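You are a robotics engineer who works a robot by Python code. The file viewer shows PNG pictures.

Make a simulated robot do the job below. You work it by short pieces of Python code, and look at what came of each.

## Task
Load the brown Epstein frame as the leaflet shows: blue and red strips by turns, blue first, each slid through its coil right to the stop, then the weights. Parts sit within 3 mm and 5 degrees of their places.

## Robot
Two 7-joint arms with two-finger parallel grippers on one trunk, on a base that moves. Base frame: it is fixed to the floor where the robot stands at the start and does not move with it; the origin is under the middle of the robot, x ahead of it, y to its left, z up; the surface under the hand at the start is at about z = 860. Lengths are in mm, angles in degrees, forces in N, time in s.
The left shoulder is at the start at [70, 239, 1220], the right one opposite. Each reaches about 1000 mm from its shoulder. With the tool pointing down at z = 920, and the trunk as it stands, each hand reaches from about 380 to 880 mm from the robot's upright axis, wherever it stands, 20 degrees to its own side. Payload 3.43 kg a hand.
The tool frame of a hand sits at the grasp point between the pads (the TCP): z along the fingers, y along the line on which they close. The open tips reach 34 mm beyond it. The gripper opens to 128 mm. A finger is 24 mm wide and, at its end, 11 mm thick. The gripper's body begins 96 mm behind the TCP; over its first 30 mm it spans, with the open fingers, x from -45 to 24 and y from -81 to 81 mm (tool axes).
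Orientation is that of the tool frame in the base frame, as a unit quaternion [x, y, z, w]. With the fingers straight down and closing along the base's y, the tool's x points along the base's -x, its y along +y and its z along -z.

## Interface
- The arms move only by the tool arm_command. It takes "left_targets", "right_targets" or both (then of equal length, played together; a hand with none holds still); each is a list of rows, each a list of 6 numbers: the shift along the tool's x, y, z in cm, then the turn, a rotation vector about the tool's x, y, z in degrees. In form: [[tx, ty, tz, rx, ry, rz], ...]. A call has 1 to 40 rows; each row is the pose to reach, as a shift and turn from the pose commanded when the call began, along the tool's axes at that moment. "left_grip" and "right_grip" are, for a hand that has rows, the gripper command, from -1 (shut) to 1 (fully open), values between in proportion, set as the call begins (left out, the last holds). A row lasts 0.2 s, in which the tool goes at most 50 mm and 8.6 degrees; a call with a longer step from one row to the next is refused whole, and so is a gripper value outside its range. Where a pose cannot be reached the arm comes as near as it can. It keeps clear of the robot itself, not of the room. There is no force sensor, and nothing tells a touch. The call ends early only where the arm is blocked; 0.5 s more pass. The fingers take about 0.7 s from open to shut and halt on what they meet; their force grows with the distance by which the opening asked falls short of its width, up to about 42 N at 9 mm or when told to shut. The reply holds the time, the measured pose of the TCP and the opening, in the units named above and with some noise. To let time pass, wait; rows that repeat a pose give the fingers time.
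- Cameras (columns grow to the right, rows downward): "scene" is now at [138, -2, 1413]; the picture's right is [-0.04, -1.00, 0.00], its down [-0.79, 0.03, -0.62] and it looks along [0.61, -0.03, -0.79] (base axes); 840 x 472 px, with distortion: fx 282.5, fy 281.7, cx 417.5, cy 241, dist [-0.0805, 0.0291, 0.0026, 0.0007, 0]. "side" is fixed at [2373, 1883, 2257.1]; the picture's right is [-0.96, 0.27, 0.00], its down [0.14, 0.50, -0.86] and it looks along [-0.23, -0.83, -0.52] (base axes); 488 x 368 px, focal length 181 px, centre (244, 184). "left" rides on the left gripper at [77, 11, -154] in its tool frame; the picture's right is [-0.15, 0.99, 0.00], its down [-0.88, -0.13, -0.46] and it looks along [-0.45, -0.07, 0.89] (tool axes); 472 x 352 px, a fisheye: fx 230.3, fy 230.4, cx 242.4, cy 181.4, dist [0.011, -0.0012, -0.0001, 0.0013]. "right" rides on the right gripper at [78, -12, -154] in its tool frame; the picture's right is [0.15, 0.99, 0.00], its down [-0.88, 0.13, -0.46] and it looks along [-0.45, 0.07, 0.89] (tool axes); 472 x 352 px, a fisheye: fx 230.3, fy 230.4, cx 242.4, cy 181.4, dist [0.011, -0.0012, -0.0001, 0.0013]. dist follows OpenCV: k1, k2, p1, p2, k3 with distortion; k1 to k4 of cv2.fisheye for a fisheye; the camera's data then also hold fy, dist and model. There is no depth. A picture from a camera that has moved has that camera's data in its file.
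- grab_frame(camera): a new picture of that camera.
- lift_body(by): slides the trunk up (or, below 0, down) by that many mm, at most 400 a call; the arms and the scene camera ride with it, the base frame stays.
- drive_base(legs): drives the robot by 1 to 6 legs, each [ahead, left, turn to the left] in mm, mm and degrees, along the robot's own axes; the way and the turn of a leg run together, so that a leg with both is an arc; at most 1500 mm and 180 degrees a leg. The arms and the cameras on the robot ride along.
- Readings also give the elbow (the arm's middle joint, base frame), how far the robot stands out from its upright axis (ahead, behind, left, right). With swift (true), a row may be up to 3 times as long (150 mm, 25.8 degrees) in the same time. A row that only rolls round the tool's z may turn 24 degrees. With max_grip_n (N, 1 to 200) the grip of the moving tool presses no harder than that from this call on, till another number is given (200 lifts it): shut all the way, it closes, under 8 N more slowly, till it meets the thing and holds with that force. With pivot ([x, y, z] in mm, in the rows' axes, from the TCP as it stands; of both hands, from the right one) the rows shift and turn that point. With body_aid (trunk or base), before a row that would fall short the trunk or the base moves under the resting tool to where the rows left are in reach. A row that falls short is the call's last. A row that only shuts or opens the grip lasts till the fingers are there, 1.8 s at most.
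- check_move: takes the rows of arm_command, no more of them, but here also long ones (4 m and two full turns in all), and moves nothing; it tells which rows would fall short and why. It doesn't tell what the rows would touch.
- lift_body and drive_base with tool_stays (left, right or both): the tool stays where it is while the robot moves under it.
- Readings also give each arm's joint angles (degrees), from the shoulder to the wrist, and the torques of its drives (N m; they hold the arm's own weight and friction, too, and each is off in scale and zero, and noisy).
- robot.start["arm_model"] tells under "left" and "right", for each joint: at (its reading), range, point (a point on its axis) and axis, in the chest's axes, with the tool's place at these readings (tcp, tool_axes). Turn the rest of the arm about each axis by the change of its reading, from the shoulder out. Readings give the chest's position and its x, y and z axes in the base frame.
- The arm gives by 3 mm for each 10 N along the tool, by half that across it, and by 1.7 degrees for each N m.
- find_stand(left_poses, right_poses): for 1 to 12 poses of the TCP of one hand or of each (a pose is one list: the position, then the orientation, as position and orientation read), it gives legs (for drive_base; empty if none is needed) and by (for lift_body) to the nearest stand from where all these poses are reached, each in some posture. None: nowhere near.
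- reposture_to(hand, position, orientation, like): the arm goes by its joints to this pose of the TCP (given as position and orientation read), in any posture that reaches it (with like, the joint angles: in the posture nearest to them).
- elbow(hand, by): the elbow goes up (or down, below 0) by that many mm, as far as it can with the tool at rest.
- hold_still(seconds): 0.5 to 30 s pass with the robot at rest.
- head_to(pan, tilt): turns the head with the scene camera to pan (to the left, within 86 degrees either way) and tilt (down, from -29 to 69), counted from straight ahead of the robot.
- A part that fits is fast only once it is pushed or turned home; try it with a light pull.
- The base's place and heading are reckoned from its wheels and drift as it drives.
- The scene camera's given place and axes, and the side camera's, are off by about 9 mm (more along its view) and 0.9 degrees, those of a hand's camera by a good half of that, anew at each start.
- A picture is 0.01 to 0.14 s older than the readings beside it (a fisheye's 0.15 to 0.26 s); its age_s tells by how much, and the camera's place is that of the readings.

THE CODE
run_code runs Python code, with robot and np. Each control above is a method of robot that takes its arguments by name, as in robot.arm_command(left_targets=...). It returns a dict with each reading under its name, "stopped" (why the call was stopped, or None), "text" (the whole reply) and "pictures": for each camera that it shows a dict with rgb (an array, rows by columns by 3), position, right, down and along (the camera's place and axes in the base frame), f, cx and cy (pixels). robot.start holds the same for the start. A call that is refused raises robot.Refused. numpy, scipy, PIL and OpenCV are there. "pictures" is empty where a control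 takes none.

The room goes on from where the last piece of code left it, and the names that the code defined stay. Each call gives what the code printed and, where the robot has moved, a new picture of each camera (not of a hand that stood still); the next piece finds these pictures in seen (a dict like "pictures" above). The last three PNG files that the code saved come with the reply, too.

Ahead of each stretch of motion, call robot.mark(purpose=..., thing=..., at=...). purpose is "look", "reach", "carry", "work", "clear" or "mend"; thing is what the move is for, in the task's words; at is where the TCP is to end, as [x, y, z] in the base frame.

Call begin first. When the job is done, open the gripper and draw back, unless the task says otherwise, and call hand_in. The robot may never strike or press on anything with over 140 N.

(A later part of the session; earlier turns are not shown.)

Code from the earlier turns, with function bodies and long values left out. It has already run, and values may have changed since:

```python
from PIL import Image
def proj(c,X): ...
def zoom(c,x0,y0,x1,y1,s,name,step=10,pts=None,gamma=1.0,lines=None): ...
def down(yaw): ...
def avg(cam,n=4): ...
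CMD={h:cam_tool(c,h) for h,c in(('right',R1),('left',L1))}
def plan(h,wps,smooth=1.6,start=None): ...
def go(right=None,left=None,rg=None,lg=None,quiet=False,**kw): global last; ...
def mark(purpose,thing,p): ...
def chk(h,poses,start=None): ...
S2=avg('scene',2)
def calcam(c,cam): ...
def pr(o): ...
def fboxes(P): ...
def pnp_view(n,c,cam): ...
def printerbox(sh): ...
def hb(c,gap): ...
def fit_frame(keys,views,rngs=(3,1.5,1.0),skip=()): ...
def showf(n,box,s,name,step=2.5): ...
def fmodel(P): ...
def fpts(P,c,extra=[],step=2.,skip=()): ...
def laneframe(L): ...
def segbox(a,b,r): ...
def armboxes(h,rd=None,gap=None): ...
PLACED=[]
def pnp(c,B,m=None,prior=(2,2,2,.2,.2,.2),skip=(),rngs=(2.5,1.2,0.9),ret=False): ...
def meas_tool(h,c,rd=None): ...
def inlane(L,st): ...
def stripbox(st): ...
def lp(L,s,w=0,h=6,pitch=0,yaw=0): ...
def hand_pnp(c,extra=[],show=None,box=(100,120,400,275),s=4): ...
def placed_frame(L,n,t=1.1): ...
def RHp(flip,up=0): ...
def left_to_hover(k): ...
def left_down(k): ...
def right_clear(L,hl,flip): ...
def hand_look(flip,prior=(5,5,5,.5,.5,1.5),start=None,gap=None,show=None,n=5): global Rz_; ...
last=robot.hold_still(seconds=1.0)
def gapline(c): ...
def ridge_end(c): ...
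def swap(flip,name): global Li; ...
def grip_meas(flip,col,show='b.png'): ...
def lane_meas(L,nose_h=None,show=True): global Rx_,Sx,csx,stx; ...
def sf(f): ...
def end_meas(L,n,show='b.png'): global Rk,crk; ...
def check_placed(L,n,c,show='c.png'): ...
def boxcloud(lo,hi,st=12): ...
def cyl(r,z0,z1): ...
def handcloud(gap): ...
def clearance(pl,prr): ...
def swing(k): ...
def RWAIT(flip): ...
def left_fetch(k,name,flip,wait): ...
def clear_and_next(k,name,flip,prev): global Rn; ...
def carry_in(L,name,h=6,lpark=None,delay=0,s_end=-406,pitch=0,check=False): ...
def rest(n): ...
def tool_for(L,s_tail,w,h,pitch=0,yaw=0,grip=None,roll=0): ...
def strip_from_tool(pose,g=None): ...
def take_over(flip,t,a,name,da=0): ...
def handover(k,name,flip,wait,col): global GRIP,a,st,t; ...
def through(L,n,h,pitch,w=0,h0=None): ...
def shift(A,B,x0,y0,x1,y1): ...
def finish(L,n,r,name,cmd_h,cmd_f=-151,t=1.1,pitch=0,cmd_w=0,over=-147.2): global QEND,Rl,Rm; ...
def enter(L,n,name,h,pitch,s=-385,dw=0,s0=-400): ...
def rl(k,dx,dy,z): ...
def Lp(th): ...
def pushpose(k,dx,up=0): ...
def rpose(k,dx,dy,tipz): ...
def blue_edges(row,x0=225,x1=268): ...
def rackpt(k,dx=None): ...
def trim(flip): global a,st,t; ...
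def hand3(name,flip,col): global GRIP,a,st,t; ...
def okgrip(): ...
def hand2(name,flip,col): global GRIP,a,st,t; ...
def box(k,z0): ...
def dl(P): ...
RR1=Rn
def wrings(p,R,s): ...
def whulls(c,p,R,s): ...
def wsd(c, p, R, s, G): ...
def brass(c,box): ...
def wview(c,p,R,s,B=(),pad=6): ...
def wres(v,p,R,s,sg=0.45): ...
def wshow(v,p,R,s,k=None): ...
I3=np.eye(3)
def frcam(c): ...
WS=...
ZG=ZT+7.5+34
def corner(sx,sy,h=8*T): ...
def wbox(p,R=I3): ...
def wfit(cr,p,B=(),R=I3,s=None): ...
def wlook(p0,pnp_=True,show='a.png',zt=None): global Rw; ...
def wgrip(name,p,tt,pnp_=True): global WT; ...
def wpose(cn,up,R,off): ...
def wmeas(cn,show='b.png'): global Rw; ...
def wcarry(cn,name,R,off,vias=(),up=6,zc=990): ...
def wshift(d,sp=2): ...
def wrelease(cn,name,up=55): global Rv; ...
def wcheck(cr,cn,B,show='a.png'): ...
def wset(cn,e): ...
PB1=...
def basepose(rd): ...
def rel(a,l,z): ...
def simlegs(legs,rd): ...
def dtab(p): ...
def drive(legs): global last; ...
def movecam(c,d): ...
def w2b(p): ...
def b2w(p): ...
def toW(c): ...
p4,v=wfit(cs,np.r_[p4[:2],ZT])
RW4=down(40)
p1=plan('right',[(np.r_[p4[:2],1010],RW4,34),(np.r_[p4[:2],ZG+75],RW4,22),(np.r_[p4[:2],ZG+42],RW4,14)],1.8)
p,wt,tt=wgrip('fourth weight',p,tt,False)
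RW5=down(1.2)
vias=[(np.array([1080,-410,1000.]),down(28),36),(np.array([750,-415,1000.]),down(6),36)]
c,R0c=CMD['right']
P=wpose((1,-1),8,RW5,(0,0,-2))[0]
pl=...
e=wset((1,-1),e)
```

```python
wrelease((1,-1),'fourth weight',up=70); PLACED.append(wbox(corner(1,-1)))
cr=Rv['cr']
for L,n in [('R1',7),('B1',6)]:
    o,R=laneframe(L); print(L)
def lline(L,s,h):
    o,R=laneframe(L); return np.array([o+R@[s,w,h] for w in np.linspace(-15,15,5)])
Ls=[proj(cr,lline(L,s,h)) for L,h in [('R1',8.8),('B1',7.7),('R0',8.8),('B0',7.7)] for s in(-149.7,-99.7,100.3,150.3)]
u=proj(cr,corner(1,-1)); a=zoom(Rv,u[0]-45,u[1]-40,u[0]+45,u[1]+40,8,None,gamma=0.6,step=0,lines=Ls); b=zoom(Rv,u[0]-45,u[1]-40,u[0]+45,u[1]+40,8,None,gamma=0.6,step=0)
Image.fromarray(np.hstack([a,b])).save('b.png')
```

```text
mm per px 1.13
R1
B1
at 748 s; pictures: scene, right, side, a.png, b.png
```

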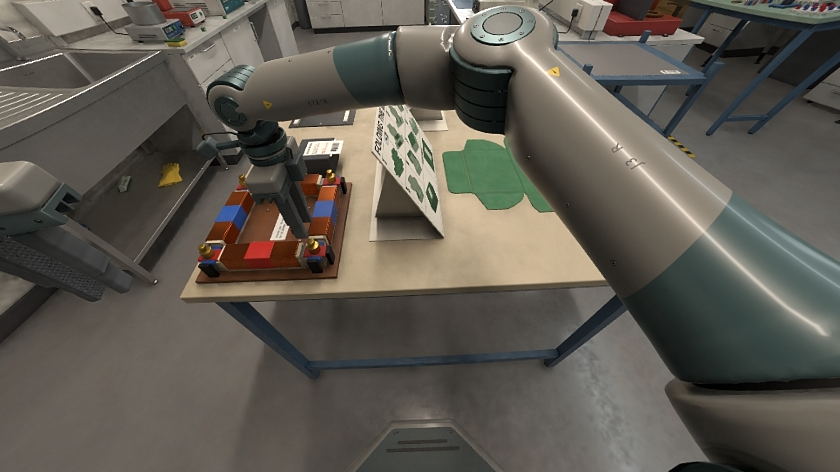

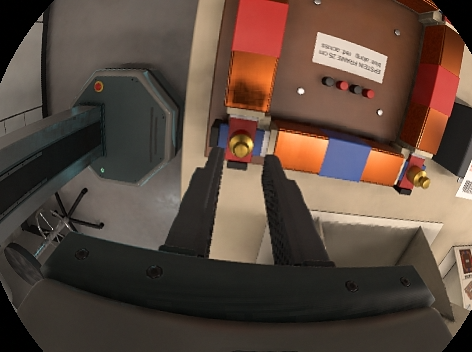

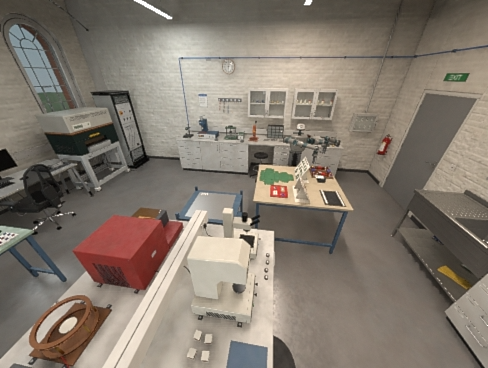

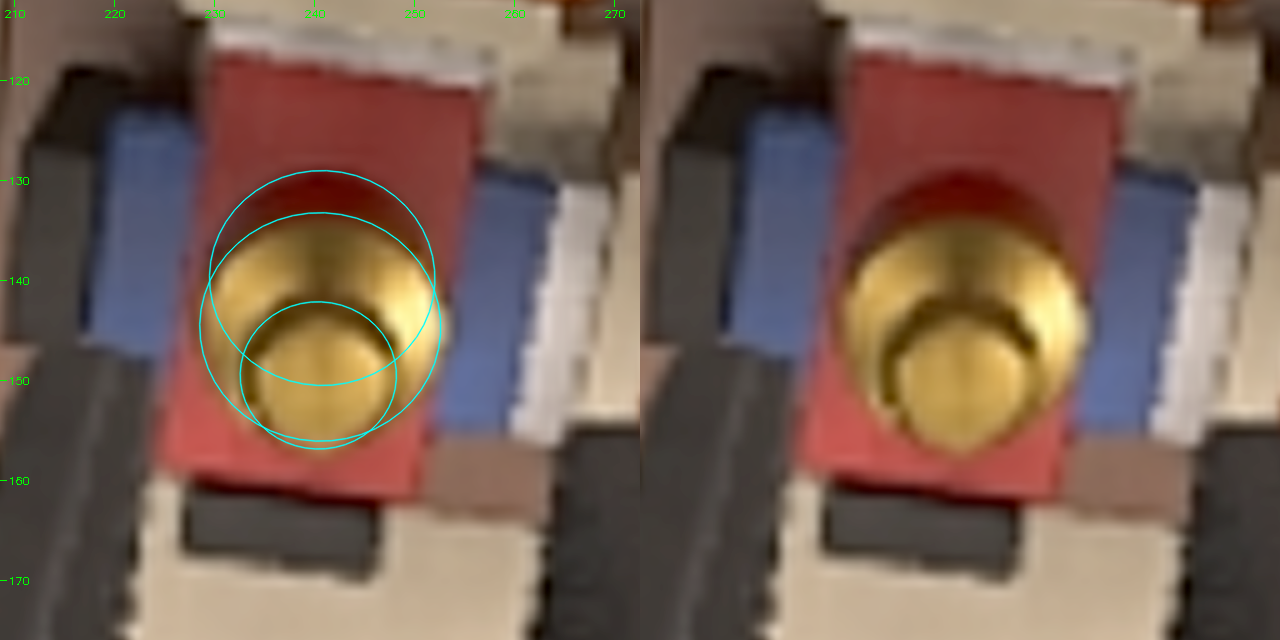

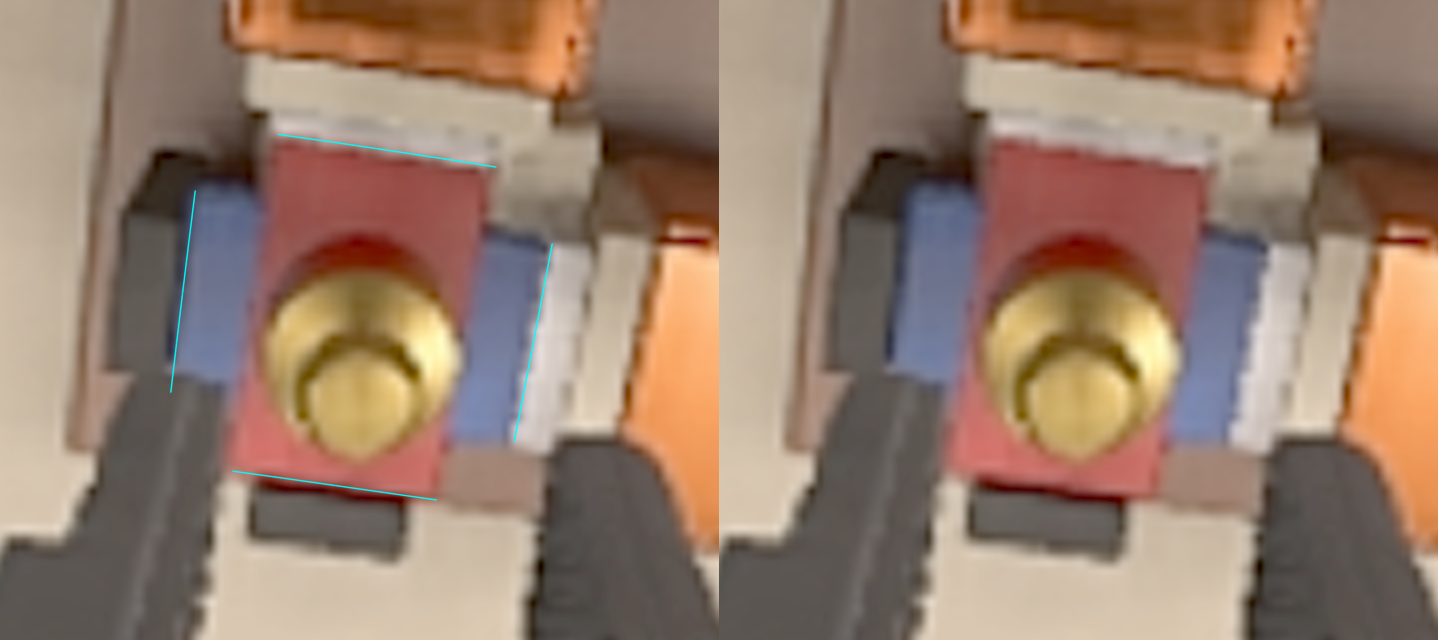

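```python
c,R=CMD['right']; PF=np.array([960,-470,1130.])
pl=plan('right',[(c+[0,-25,50],R,22),(np.array([760,-430,1120.]),down(15),30),(PF,down(35),30)],1.8); chk('right',pl)
mark('clear','the loaded frame',PF); go(right=pl,rg=70)
Sx=avg('scene',8); cs1=pnp(calcam(Sx,'scene'),PB1+PLACED+armboxes('right'))
rings=[]
for cn in [(-1,-1),(-1,1),(1,1),(1,-1)]: rings+=[np.vstack([H,H[:1]]) for H in whulls(cs1,corner(*cn),I3,WS)[::2]]
zoom(Sx,180,155,365,295,6.5,'a.png',gamma=0.8,step=0,lines=rings)
c1=frcam(RR1); Ls=[proj(c1,lline(L,s,h)) for L,h in [('R1',8.8),('R0',8.8),('B0',7.7)] for s in(-149.7,-99.7,100.3,150.3)]
zoom(RR1,205,55,295,125,10,'b.png',gamma=0.8,step=0,lines=Ls)
best=None
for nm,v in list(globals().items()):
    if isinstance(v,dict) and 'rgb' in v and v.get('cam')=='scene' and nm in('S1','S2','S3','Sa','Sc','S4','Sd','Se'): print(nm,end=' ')
zoom(S2,250,140,402,215,8,'c.png',gamma=1.0,step=0)
```

```text
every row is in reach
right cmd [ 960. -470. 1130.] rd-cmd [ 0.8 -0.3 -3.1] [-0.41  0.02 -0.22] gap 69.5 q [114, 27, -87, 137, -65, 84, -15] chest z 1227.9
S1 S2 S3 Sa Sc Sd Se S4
at 752 s; pictures: scene, right, side, a.png, b.png, c.png
```

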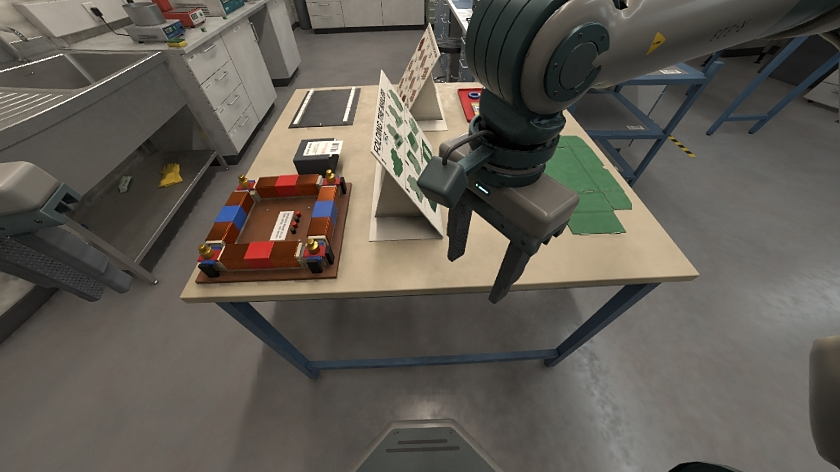

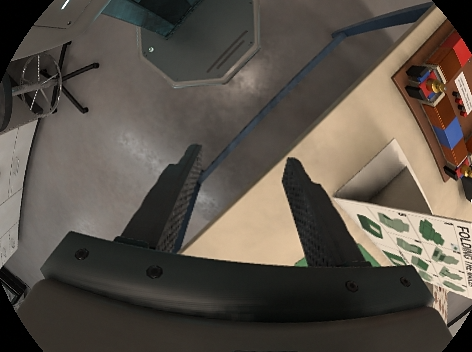

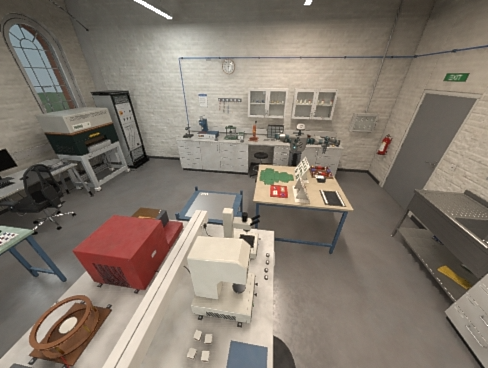

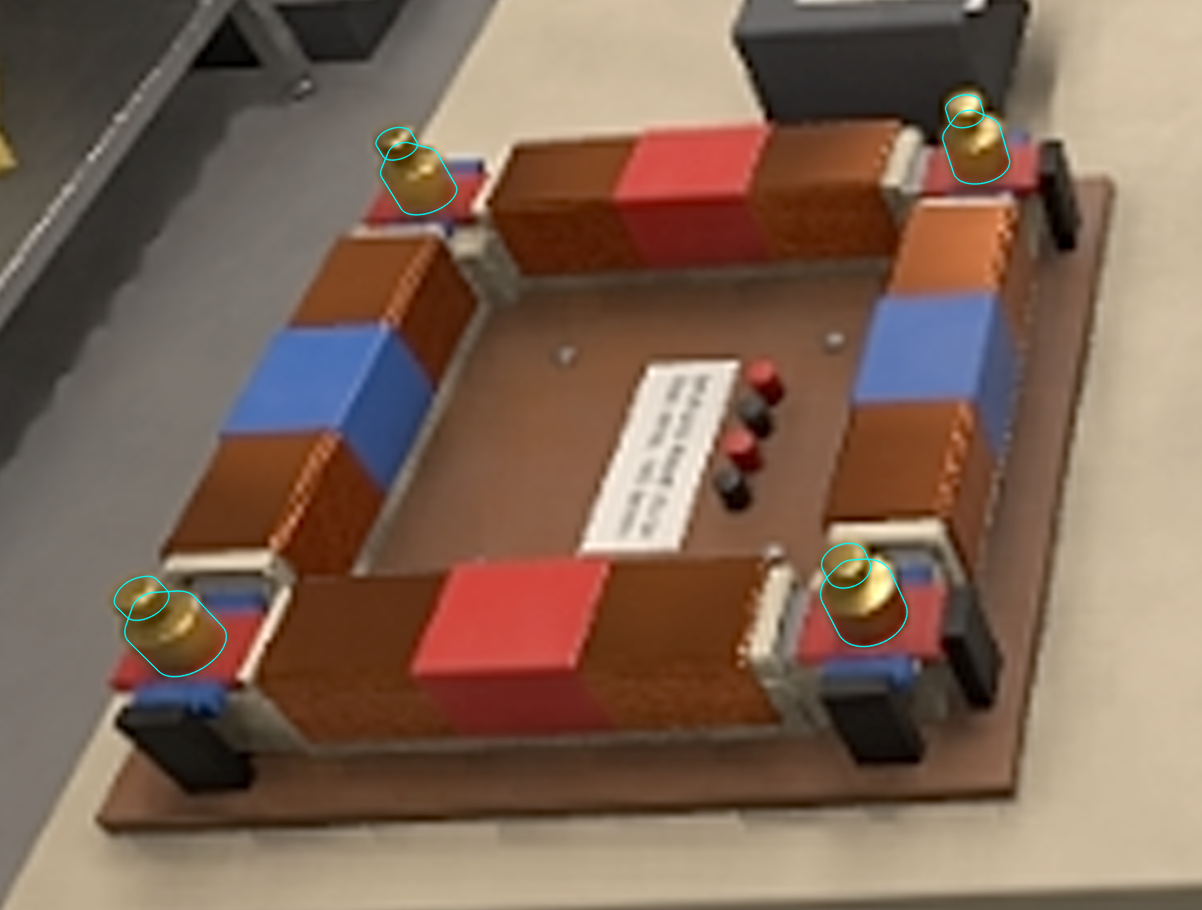

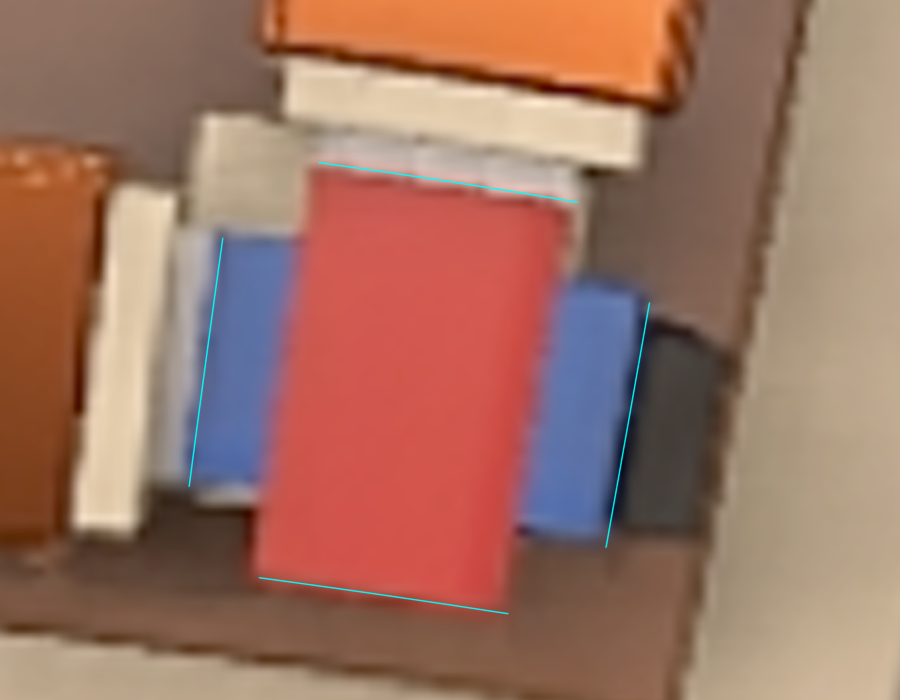

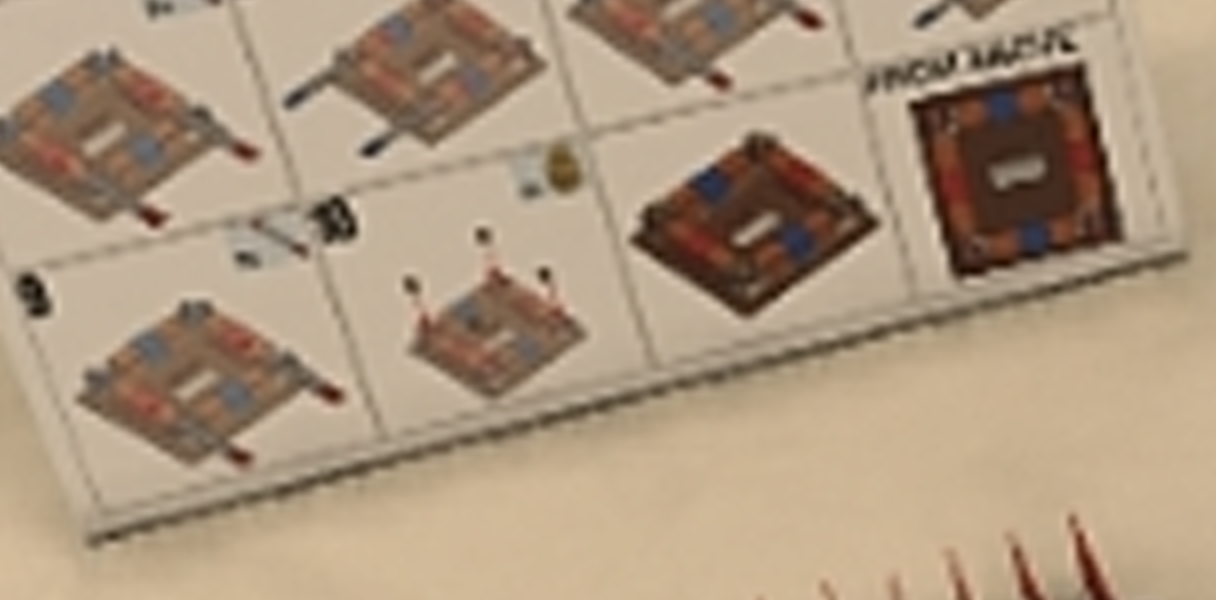

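Request:
hand_in()

```text
Handed in.
```

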